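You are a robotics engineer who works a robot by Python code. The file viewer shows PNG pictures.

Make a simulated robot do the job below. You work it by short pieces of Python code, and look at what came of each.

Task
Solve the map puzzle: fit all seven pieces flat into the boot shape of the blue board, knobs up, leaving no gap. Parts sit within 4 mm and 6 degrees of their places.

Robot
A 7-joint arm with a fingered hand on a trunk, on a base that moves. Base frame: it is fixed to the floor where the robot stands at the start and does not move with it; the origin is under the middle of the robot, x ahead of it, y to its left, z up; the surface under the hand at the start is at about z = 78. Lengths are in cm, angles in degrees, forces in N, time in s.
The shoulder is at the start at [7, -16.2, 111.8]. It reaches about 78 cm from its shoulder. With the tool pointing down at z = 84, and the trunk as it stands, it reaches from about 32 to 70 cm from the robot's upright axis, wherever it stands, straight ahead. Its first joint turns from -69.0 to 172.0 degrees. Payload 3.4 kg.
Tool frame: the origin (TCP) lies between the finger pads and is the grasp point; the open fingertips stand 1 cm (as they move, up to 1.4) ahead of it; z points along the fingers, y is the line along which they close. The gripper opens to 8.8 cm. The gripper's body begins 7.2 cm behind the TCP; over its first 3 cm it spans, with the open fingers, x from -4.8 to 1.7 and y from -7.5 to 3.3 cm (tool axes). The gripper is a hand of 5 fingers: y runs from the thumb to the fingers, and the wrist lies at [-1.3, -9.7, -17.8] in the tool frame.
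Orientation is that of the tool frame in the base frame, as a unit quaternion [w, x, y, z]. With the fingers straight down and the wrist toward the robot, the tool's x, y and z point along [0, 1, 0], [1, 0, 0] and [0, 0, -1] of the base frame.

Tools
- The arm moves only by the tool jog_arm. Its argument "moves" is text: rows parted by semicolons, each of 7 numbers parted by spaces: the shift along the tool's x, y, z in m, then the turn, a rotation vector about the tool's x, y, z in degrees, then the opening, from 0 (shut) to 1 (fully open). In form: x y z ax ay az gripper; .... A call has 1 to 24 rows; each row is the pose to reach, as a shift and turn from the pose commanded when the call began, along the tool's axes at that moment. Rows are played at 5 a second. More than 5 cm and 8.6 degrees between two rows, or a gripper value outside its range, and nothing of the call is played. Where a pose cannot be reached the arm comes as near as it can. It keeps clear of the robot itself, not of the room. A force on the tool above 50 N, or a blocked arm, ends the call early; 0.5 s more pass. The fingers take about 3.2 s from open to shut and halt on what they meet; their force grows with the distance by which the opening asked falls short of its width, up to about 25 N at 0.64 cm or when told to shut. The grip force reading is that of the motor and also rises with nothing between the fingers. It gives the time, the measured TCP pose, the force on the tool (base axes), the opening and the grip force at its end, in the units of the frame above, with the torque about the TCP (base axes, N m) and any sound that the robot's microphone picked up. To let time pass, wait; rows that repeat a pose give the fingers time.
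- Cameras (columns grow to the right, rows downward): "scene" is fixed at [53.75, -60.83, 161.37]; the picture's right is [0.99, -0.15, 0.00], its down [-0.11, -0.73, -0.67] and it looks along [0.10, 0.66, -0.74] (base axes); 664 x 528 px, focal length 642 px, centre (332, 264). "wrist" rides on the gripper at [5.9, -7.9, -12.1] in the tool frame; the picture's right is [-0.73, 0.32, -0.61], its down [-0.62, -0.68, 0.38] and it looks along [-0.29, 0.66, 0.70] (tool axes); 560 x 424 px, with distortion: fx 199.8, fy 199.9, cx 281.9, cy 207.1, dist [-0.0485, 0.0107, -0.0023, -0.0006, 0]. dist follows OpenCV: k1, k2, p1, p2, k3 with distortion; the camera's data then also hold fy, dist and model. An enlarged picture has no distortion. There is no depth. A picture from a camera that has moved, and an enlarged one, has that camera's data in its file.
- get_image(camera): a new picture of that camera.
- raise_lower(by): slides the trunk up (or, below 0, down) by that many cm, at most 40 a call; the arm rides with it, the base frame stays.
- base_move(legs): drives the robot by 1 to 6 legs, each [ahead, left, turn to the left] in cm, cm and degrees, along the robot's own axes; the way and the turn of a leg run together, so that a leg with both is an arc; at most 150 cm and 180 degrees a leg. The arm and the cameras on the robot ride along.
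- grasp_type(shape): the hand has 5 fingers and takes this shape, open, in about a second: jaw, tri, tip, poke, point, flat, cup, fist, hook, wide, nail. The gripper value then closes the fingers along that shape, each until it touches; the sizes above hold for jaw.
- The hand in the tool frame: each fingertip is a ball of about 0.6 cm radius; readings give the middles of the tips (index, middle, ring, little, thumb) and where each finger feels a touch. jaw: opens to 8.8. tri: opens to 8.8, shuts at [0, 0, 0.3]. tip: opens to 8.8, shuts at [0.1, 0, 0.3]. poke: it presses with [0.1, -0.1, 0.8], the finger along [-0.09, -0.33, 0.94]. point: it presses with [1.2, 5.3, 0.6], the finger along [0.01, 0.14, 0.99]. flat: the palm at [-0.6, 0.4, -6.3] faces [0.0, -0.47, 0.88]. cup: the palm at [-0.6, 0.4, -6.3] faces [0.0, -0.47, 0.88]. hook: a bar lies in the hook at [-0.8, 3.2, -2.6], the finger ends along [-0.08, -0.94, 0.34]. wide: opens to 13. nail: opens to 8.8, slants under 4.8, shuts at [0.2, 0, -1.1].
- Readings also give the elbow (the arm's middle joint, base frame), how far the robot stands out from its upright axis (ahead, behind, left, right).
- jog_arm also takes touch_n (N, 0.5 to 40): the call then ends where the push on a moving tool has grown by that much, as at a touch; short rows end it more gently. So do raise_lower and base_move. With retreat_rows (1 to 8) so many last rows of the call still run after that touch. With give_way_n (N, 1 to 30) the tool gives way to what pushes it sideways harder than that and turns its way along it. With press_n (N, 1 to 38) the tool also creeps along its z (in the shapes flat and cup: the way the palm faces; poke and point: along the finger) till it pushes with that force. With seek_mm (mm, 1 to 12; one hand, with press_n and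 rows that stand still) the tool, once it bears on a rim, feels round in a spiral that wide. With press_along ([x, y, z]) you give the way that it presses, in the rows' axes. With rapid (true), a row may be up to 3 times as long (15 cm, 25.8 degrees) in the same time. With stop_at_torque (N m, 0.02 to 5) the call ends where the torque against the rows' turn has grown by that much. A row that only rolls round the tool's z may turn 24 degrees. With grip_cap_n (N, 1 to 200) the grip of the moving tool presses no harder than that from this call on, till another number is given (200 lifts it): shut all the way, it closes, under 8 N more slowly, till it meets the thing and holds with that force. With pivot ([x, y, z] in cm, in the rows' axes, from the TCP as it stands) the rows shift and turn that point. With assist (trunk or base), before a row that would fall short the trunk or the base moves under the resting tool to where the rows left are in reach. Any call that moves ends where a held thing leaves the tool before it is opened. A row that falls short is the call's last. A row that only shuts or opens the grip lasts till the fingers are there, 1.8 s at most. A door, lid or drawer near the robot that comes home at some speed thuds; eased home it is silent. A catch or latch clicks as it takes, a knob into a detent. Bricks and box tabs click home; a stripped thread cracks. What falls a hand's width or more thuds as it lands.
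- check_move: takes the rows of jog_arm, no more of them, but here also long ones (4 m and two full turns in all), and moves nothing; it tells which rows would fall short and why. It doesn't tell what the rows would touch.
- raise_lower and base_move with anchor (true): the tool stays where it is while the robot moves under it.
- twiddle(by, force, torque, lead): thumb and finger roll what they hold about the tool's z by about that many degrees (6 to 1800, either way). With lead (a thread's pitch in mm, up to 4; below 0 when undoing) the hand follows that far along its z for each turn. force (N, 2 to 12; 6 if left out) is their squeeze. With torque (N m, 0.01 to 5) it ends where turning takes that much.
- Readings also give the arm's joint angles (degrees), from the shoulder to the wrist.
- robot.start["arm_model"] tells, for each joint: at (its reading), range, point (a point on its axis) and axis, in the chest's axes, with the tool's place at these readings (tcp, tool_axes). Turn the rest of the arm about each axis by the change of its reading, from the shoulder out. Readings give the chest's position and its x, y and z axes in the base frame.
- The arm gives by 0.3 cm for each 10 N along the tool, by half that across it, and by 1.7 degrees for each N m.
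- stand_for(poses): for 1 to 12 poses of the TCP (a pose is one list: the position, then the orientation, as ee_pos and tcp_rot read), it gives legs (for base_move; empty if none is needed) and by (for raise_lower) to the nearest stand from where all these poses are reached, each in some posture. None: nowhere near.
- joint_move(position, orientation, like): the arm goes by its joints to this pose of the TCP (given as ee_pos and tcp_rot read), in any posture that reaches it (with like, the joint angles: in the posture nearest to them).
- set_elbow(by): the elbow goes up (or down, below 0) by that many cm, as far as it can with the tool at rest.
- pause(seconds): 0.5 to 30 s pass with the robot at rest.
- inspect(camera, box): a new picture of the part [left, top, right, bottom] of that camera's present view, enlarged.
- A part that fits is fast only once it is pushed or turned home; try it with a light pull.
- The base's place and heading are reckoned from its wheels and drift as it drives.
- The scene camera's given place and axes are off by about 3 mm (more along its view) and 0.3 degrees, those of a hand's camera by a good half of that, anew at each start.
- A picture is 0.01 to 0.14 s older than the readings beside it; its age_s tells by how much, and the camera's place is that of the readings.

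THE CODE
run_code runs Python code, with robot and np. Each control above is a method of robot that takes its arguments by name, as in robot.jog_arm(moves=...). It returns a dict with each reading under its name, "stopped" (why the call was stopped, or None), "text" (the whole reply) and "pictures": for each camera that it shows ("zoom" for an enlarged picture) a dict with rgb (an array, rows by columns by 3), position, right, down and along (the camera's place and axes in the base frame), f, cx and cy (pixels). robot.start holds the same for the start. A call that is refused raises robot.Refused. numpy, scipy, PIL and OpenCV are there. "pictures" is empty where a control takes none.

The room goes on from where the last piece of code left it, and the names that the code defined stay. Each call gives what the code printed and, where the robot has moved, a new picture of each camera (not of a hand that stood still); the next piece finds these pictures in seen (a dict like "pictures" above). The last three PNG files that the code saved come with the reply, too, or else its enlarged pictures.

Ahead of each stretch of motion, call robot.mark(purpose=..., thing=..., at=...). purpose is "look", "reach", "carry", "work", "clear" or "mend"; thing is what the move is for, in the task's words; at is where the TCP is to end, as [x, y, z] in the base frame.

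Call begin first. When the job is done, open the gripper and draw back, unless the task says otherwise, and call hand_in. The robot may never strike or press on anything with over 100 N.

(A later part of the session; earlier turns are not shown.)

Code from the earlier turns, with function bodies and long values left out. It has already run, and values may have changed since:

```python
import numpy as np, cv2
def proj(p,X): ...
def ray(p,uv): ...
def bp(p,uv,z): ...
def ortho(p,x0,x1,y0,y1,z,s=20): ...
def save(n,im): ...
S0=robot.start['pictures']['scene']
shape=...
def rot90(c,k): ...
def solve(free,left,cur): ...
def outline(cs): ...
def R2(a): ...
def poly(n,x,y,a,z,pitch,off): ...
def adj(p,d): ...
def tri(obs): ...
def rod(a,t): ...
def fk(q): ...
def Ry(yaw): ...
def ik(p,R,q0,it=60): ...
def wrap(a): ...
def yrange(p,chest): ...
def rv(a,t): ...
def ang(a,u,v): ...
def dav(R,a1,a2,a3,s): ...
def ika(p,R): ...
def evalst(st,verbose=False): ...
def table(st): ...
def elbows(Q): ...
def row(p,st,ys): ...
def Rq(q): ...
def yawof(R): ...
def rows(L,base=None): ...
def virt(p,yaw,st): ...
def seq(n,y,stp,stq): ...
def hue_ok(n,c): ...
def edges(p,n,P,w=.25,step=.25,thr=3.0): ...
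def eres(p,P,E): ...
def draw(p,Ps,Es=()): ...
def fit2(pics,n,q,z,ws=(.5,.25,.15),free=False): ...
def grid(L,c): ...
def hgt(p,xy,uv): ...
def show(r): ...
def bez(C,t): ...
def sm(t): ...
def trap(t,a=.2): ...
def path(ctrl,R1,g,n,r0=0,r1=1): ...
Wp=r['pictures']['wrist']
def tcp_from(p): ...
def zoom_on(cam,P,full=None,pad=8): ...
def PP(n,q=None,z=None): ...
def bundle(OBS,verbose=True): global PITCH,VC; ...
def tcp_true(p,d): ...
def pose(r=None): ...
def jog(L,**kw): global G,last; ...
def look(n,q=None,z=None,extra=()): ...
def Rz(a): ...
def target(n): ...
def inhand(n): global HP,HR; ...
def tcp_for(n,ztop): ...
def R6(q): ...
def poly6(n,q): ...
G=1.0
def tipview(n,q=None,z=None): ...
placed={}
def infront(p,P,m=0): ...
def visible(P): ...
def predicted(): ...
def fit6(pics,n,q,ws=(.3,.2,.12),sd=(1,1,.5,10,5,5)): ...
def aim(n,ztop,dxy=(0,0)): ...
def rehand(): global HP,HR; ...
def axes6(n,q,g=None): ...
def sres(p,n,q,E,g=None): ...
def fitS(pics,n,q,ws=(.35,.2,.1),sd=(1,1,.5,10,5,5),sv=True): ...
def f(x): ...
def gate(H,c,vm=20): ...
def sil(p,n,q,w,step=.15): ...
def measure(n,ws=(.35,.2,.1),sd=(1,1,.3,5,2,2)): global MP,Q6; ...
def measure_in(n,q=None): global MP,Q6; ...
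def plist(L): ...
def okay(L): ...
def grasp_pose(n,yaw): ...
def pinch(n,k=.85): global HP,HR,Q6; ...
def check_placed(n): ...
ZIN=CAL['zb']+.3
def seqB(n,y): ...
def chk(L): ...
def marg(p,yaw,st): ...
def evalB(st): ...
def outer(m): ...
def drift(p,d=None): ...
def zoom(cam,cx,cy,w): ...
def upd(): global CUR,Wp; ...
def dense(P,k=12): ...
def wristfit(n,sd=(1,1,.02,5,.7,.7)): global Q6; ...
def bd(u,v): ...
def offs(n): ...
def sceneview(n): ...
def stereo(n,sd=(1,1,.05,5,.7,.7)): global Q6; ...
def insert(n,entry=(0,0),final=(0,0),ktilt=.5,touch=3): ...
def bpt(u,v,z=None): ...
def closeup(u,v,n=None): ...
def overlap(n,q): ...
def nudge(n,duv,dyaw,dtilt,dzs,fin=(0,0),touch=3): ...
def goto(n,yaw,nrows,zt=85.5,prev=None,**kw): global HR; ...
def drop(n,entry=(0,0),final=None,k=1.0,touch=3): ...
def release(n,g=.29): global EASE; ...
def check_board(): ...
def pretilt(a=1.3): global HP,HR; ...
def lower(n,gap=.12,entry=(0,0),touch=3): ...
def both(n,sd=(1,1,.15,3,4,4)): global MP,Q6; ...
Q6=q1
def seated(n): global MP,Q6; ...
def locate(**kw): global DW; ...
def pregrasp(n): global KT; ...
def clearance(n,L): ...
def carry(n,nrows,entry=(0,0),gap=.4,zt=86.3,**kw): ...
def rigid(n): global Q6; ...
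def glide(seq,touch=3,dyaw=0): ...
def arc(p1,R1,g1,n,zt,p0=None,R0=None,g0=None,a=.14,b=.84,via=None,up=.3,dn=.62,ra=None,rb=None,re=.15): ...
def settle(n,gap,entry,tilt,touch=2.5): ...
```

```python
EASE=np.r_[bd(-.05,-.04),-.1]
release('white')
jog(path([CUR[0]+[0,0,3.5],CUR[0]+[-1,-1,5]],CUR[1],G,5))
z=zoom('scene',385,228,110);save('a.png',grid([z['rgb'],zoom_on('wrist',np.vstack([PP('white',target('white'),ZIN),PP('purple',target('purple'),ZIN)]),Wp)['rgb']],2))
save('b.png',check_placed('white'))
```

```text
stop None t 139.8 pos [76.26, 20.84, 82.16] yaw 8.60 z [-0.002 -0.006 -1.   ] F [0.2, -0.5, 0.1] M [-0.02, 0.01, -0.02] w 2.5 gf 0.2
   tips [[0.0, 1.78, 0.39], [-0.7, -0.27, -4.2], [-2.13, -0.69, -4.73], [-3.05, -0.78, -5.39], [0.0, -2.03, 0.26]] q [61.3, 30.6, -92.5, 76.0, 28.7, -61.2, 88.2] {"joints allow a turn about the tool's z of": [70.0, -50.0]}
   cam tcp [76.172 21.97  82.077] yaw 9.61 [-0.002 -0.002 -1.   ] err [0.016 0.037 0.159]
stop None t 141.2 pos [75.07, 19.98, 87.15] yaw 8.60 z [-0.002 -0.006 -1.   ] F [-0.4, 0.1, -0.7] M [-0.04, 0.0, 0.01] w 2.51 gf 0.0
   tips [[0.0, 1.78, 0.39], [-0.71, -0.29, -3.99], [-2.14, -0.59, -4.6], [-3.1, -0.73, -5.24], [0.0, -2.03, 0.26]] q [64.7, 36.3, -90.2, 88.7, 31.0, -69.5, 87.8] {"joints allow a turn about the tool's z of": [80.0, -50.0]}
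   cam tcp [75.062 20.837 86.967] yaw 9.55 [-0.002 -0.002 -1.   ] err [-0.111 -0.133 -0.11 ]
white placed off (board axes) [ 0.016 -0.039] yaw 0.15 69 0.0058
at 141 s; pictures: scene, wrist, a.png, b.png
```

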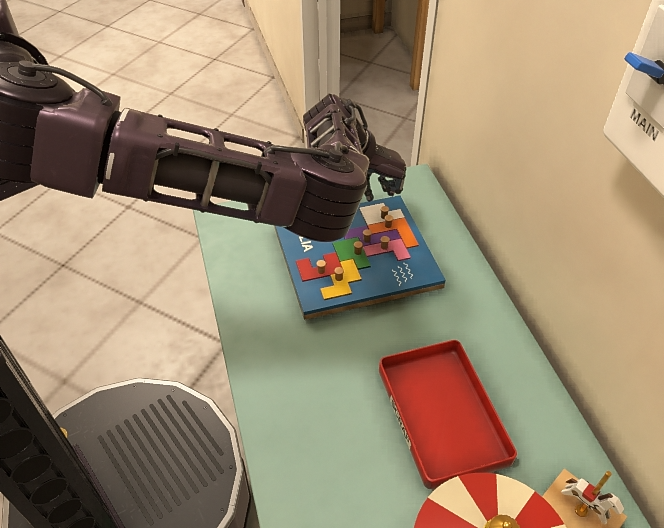

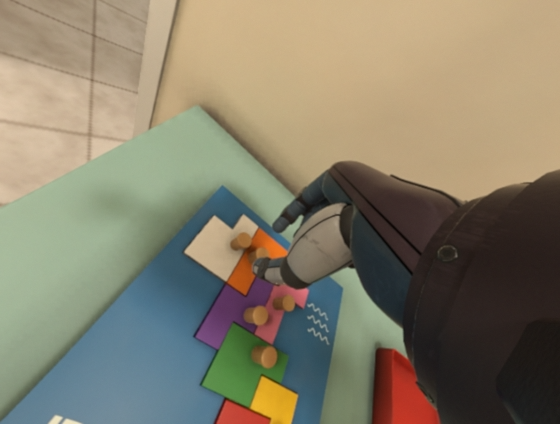

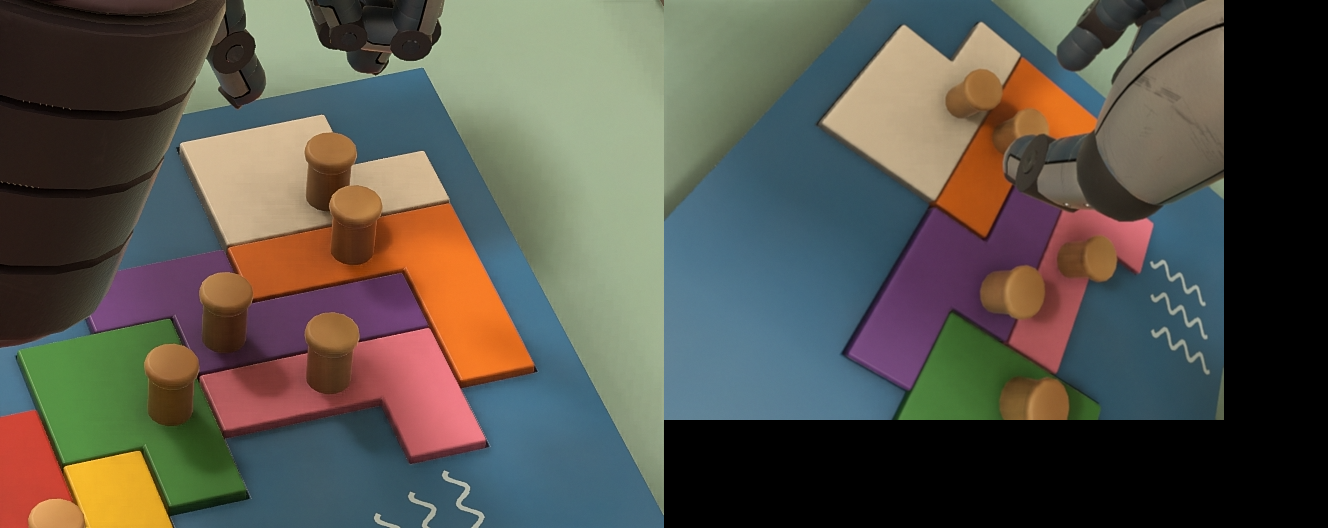

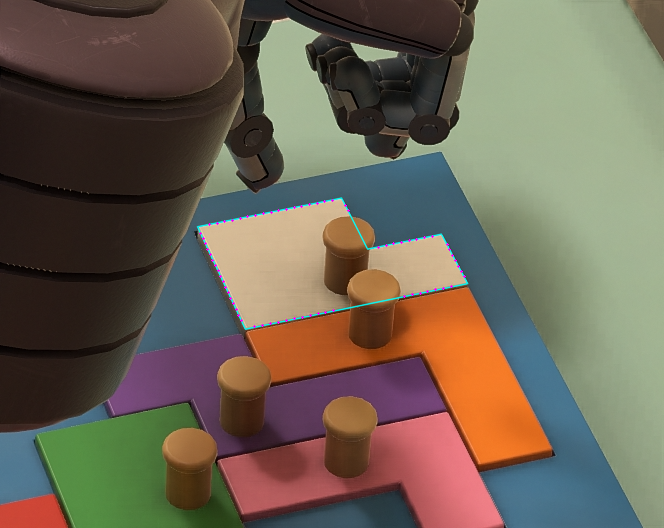

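```python
e=np.array([66,-10,92.])
L=path([CUR[0]+[-2,-4,5],e],Ry(10),1.0,14)
if okay(L):
    robot.mark(purpose='clear',thing='map puzzle',at=e.tolist());jog(L)
check_board()
for n in shape: check_placed(n)
save('a.png',cv2.resize(zoom('scene',360,255,180)['rgb'],None,fx=1.6,fy=1.6,interpolation=cv2.INTER_CUBIC))
now=robot.get_image(camera='scene')['pictures']['scene']['rgb']
save('b.png',np.hstack([S0['rgb'],now]))
```

```text
every row is in reach
stop None t 145.2 pos [65.35, -10.76, 92.3] yaw 8.60 z [ 0.004 -0.001 -1.   ] F [0.1, 0.6, 0.2] M [0.0, 0.01, -0.01] w 8.59 gf 0.0
   tips [[0.05, 4.86, 0.23], [-0.71, -0.29, -3.99], [-2.14, -0.59, -4.6], [-3.1, -0.73, -5.24], [0.03, -4.96, 0.14]] q [54.1, 97.4, -93.7, 130.7, 19.9, -48.0, 89.0] {"joints allow a turn about the tool's z of": [30.0, -30.0]}
   cam tcp [65.69  -9.93  92.073] yaw 9.50 [ 0.003  0.001 -1.   ] err [-0.31   0.07   0.073]
board moved [ 0.005 -0.005  0.012] [81, 125, 13, 86]
pink placed off (board axes) [-0.039 -0.055] yaw 0.03 76 0.0030
red placed off (board axes) [ 0.049 -0.507] yaw -32.60 1 0.0000
green placed off (board axes) [-0.019  0.012] yaw 0.09 65 0.0066
white placed off (board axes) [ 0.01  -0.045] yaw 0.16 71 0.0033
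numpy/_core/fromnumeric.py:3860: RuntimeWarning: Mean of empty slice.
  return _methods._mean(a, axis=axis, dtype=dtype,
numpy/_core/_methods.py:144: RuntimeWarning: invalid value encountered in scalar divide
  ret = ret.dtype.type(ret / rcount)
yellow placed off (board axes) [0. 0.] yaw 0.00 0 nan
orange placed off (board axes) [-0.016 -0.046] yaw -0.16 97 0.0023
purple placed off (board axes) [ 0.058 -0.051] yaw -0.06 86 0.0058
at 145 s; pictures: scene, wrist, a.png, b.png
```

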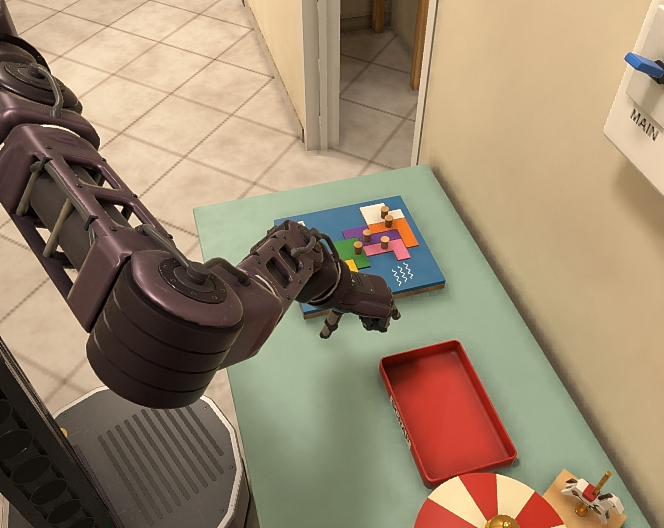

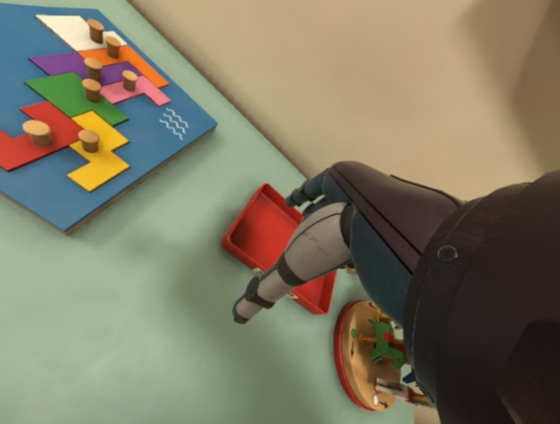

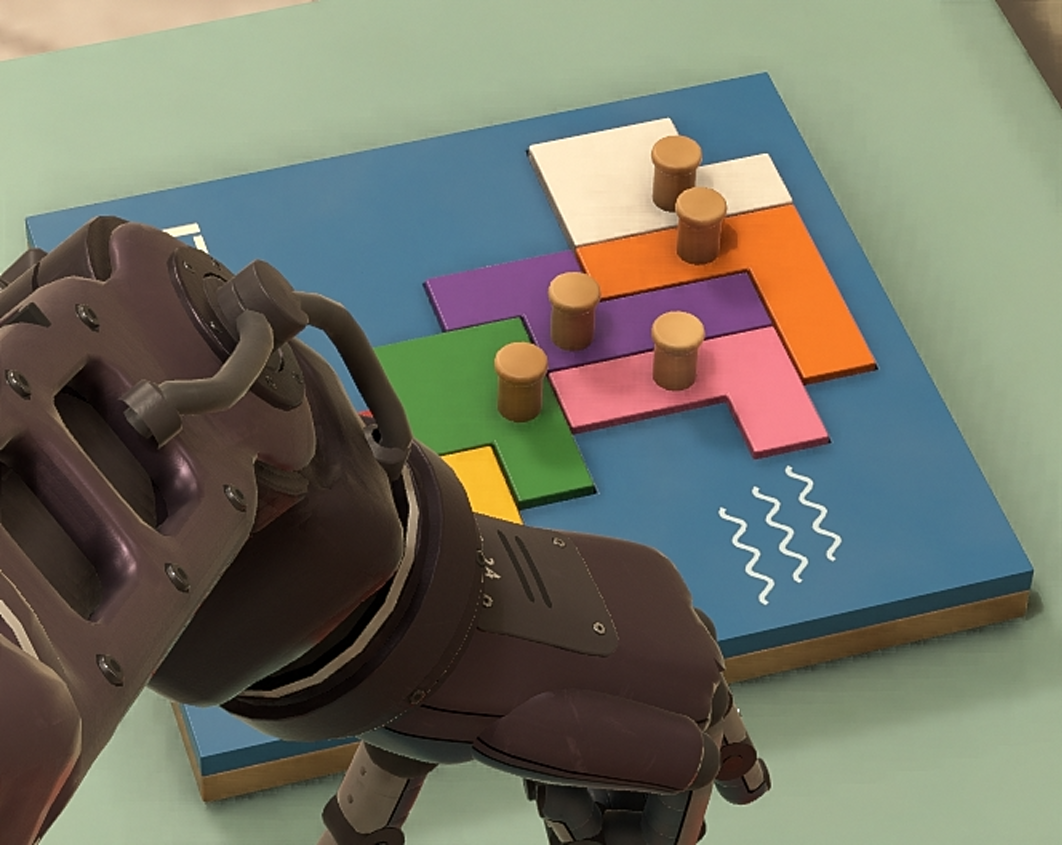

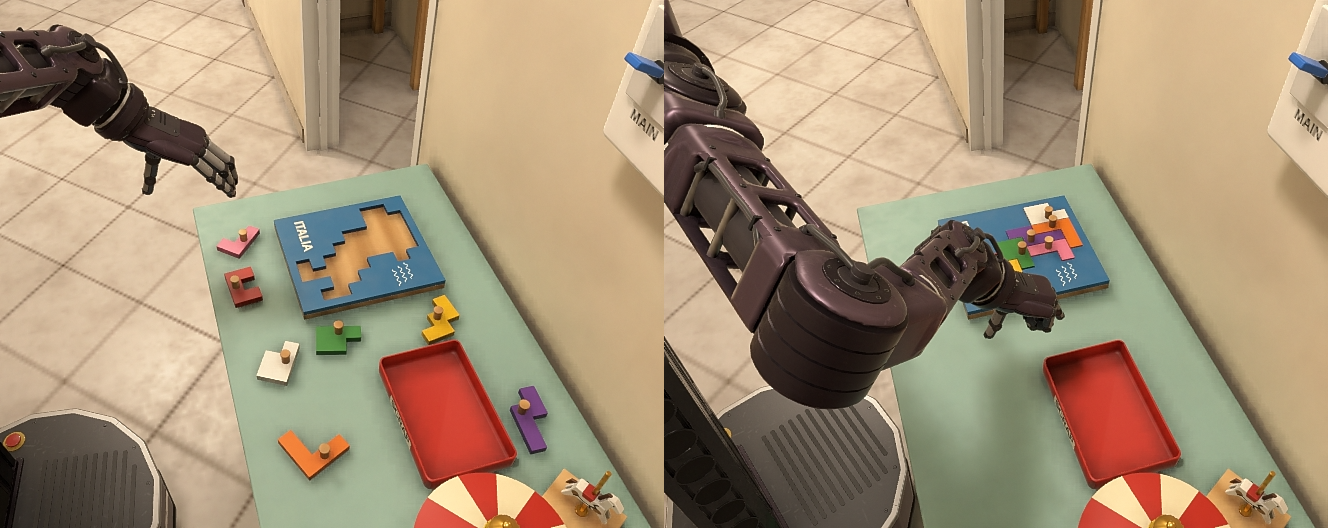

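```python
for n in('red','yellow'):placed[n]=target(n)
locate();ims=[]
for n in('red','yellow'):
    t=target(n);a=adj(zoom_on('wrist',PP(n,t,ZIN),Wp),DW);q,Es,e,P=fit2([a],n,t,ZIN,ws=(.3,.15))
    print(n,q-t,len(Es[0]),e);ims.append(draw(a,[P]))
ims.append(zoom('wrist',130,105,260)['rgb']);save('a.png',grid(ims,3))
```

```text
locate [ 0.02  -0.005 -0.04   0.143 -0.011 -0.036] [('board', 0), ('board', 0), ('board', 242)] med 0.0015 true-CUR [0.01  0.025 0.051]
red [-0.034 -0.032  0.176] 58 0.00990720172601911
yellow [-0.056  0.029 -0.046] 90 0.004604281669287502
at 145 s; pictures: c.png, a.png
```

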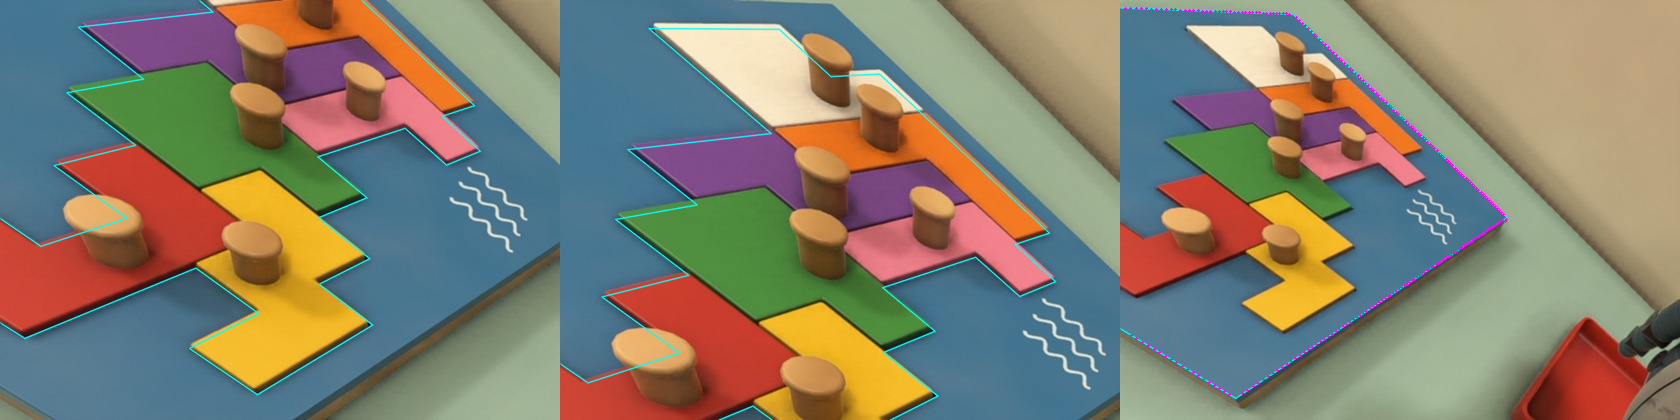

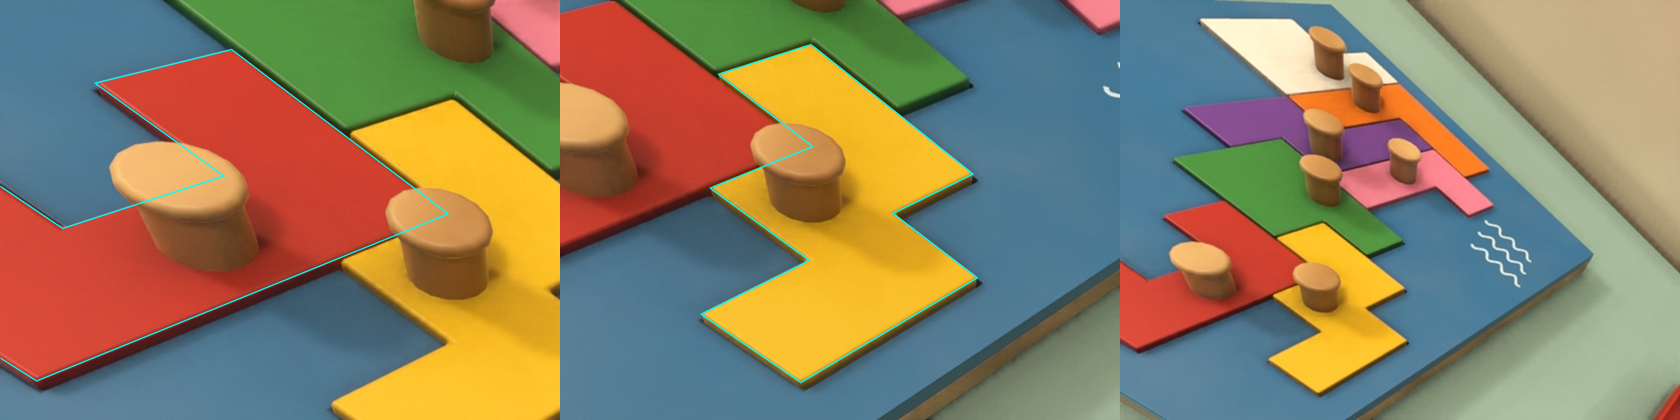

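Request:
hand_in()

```text
Handed in.
```

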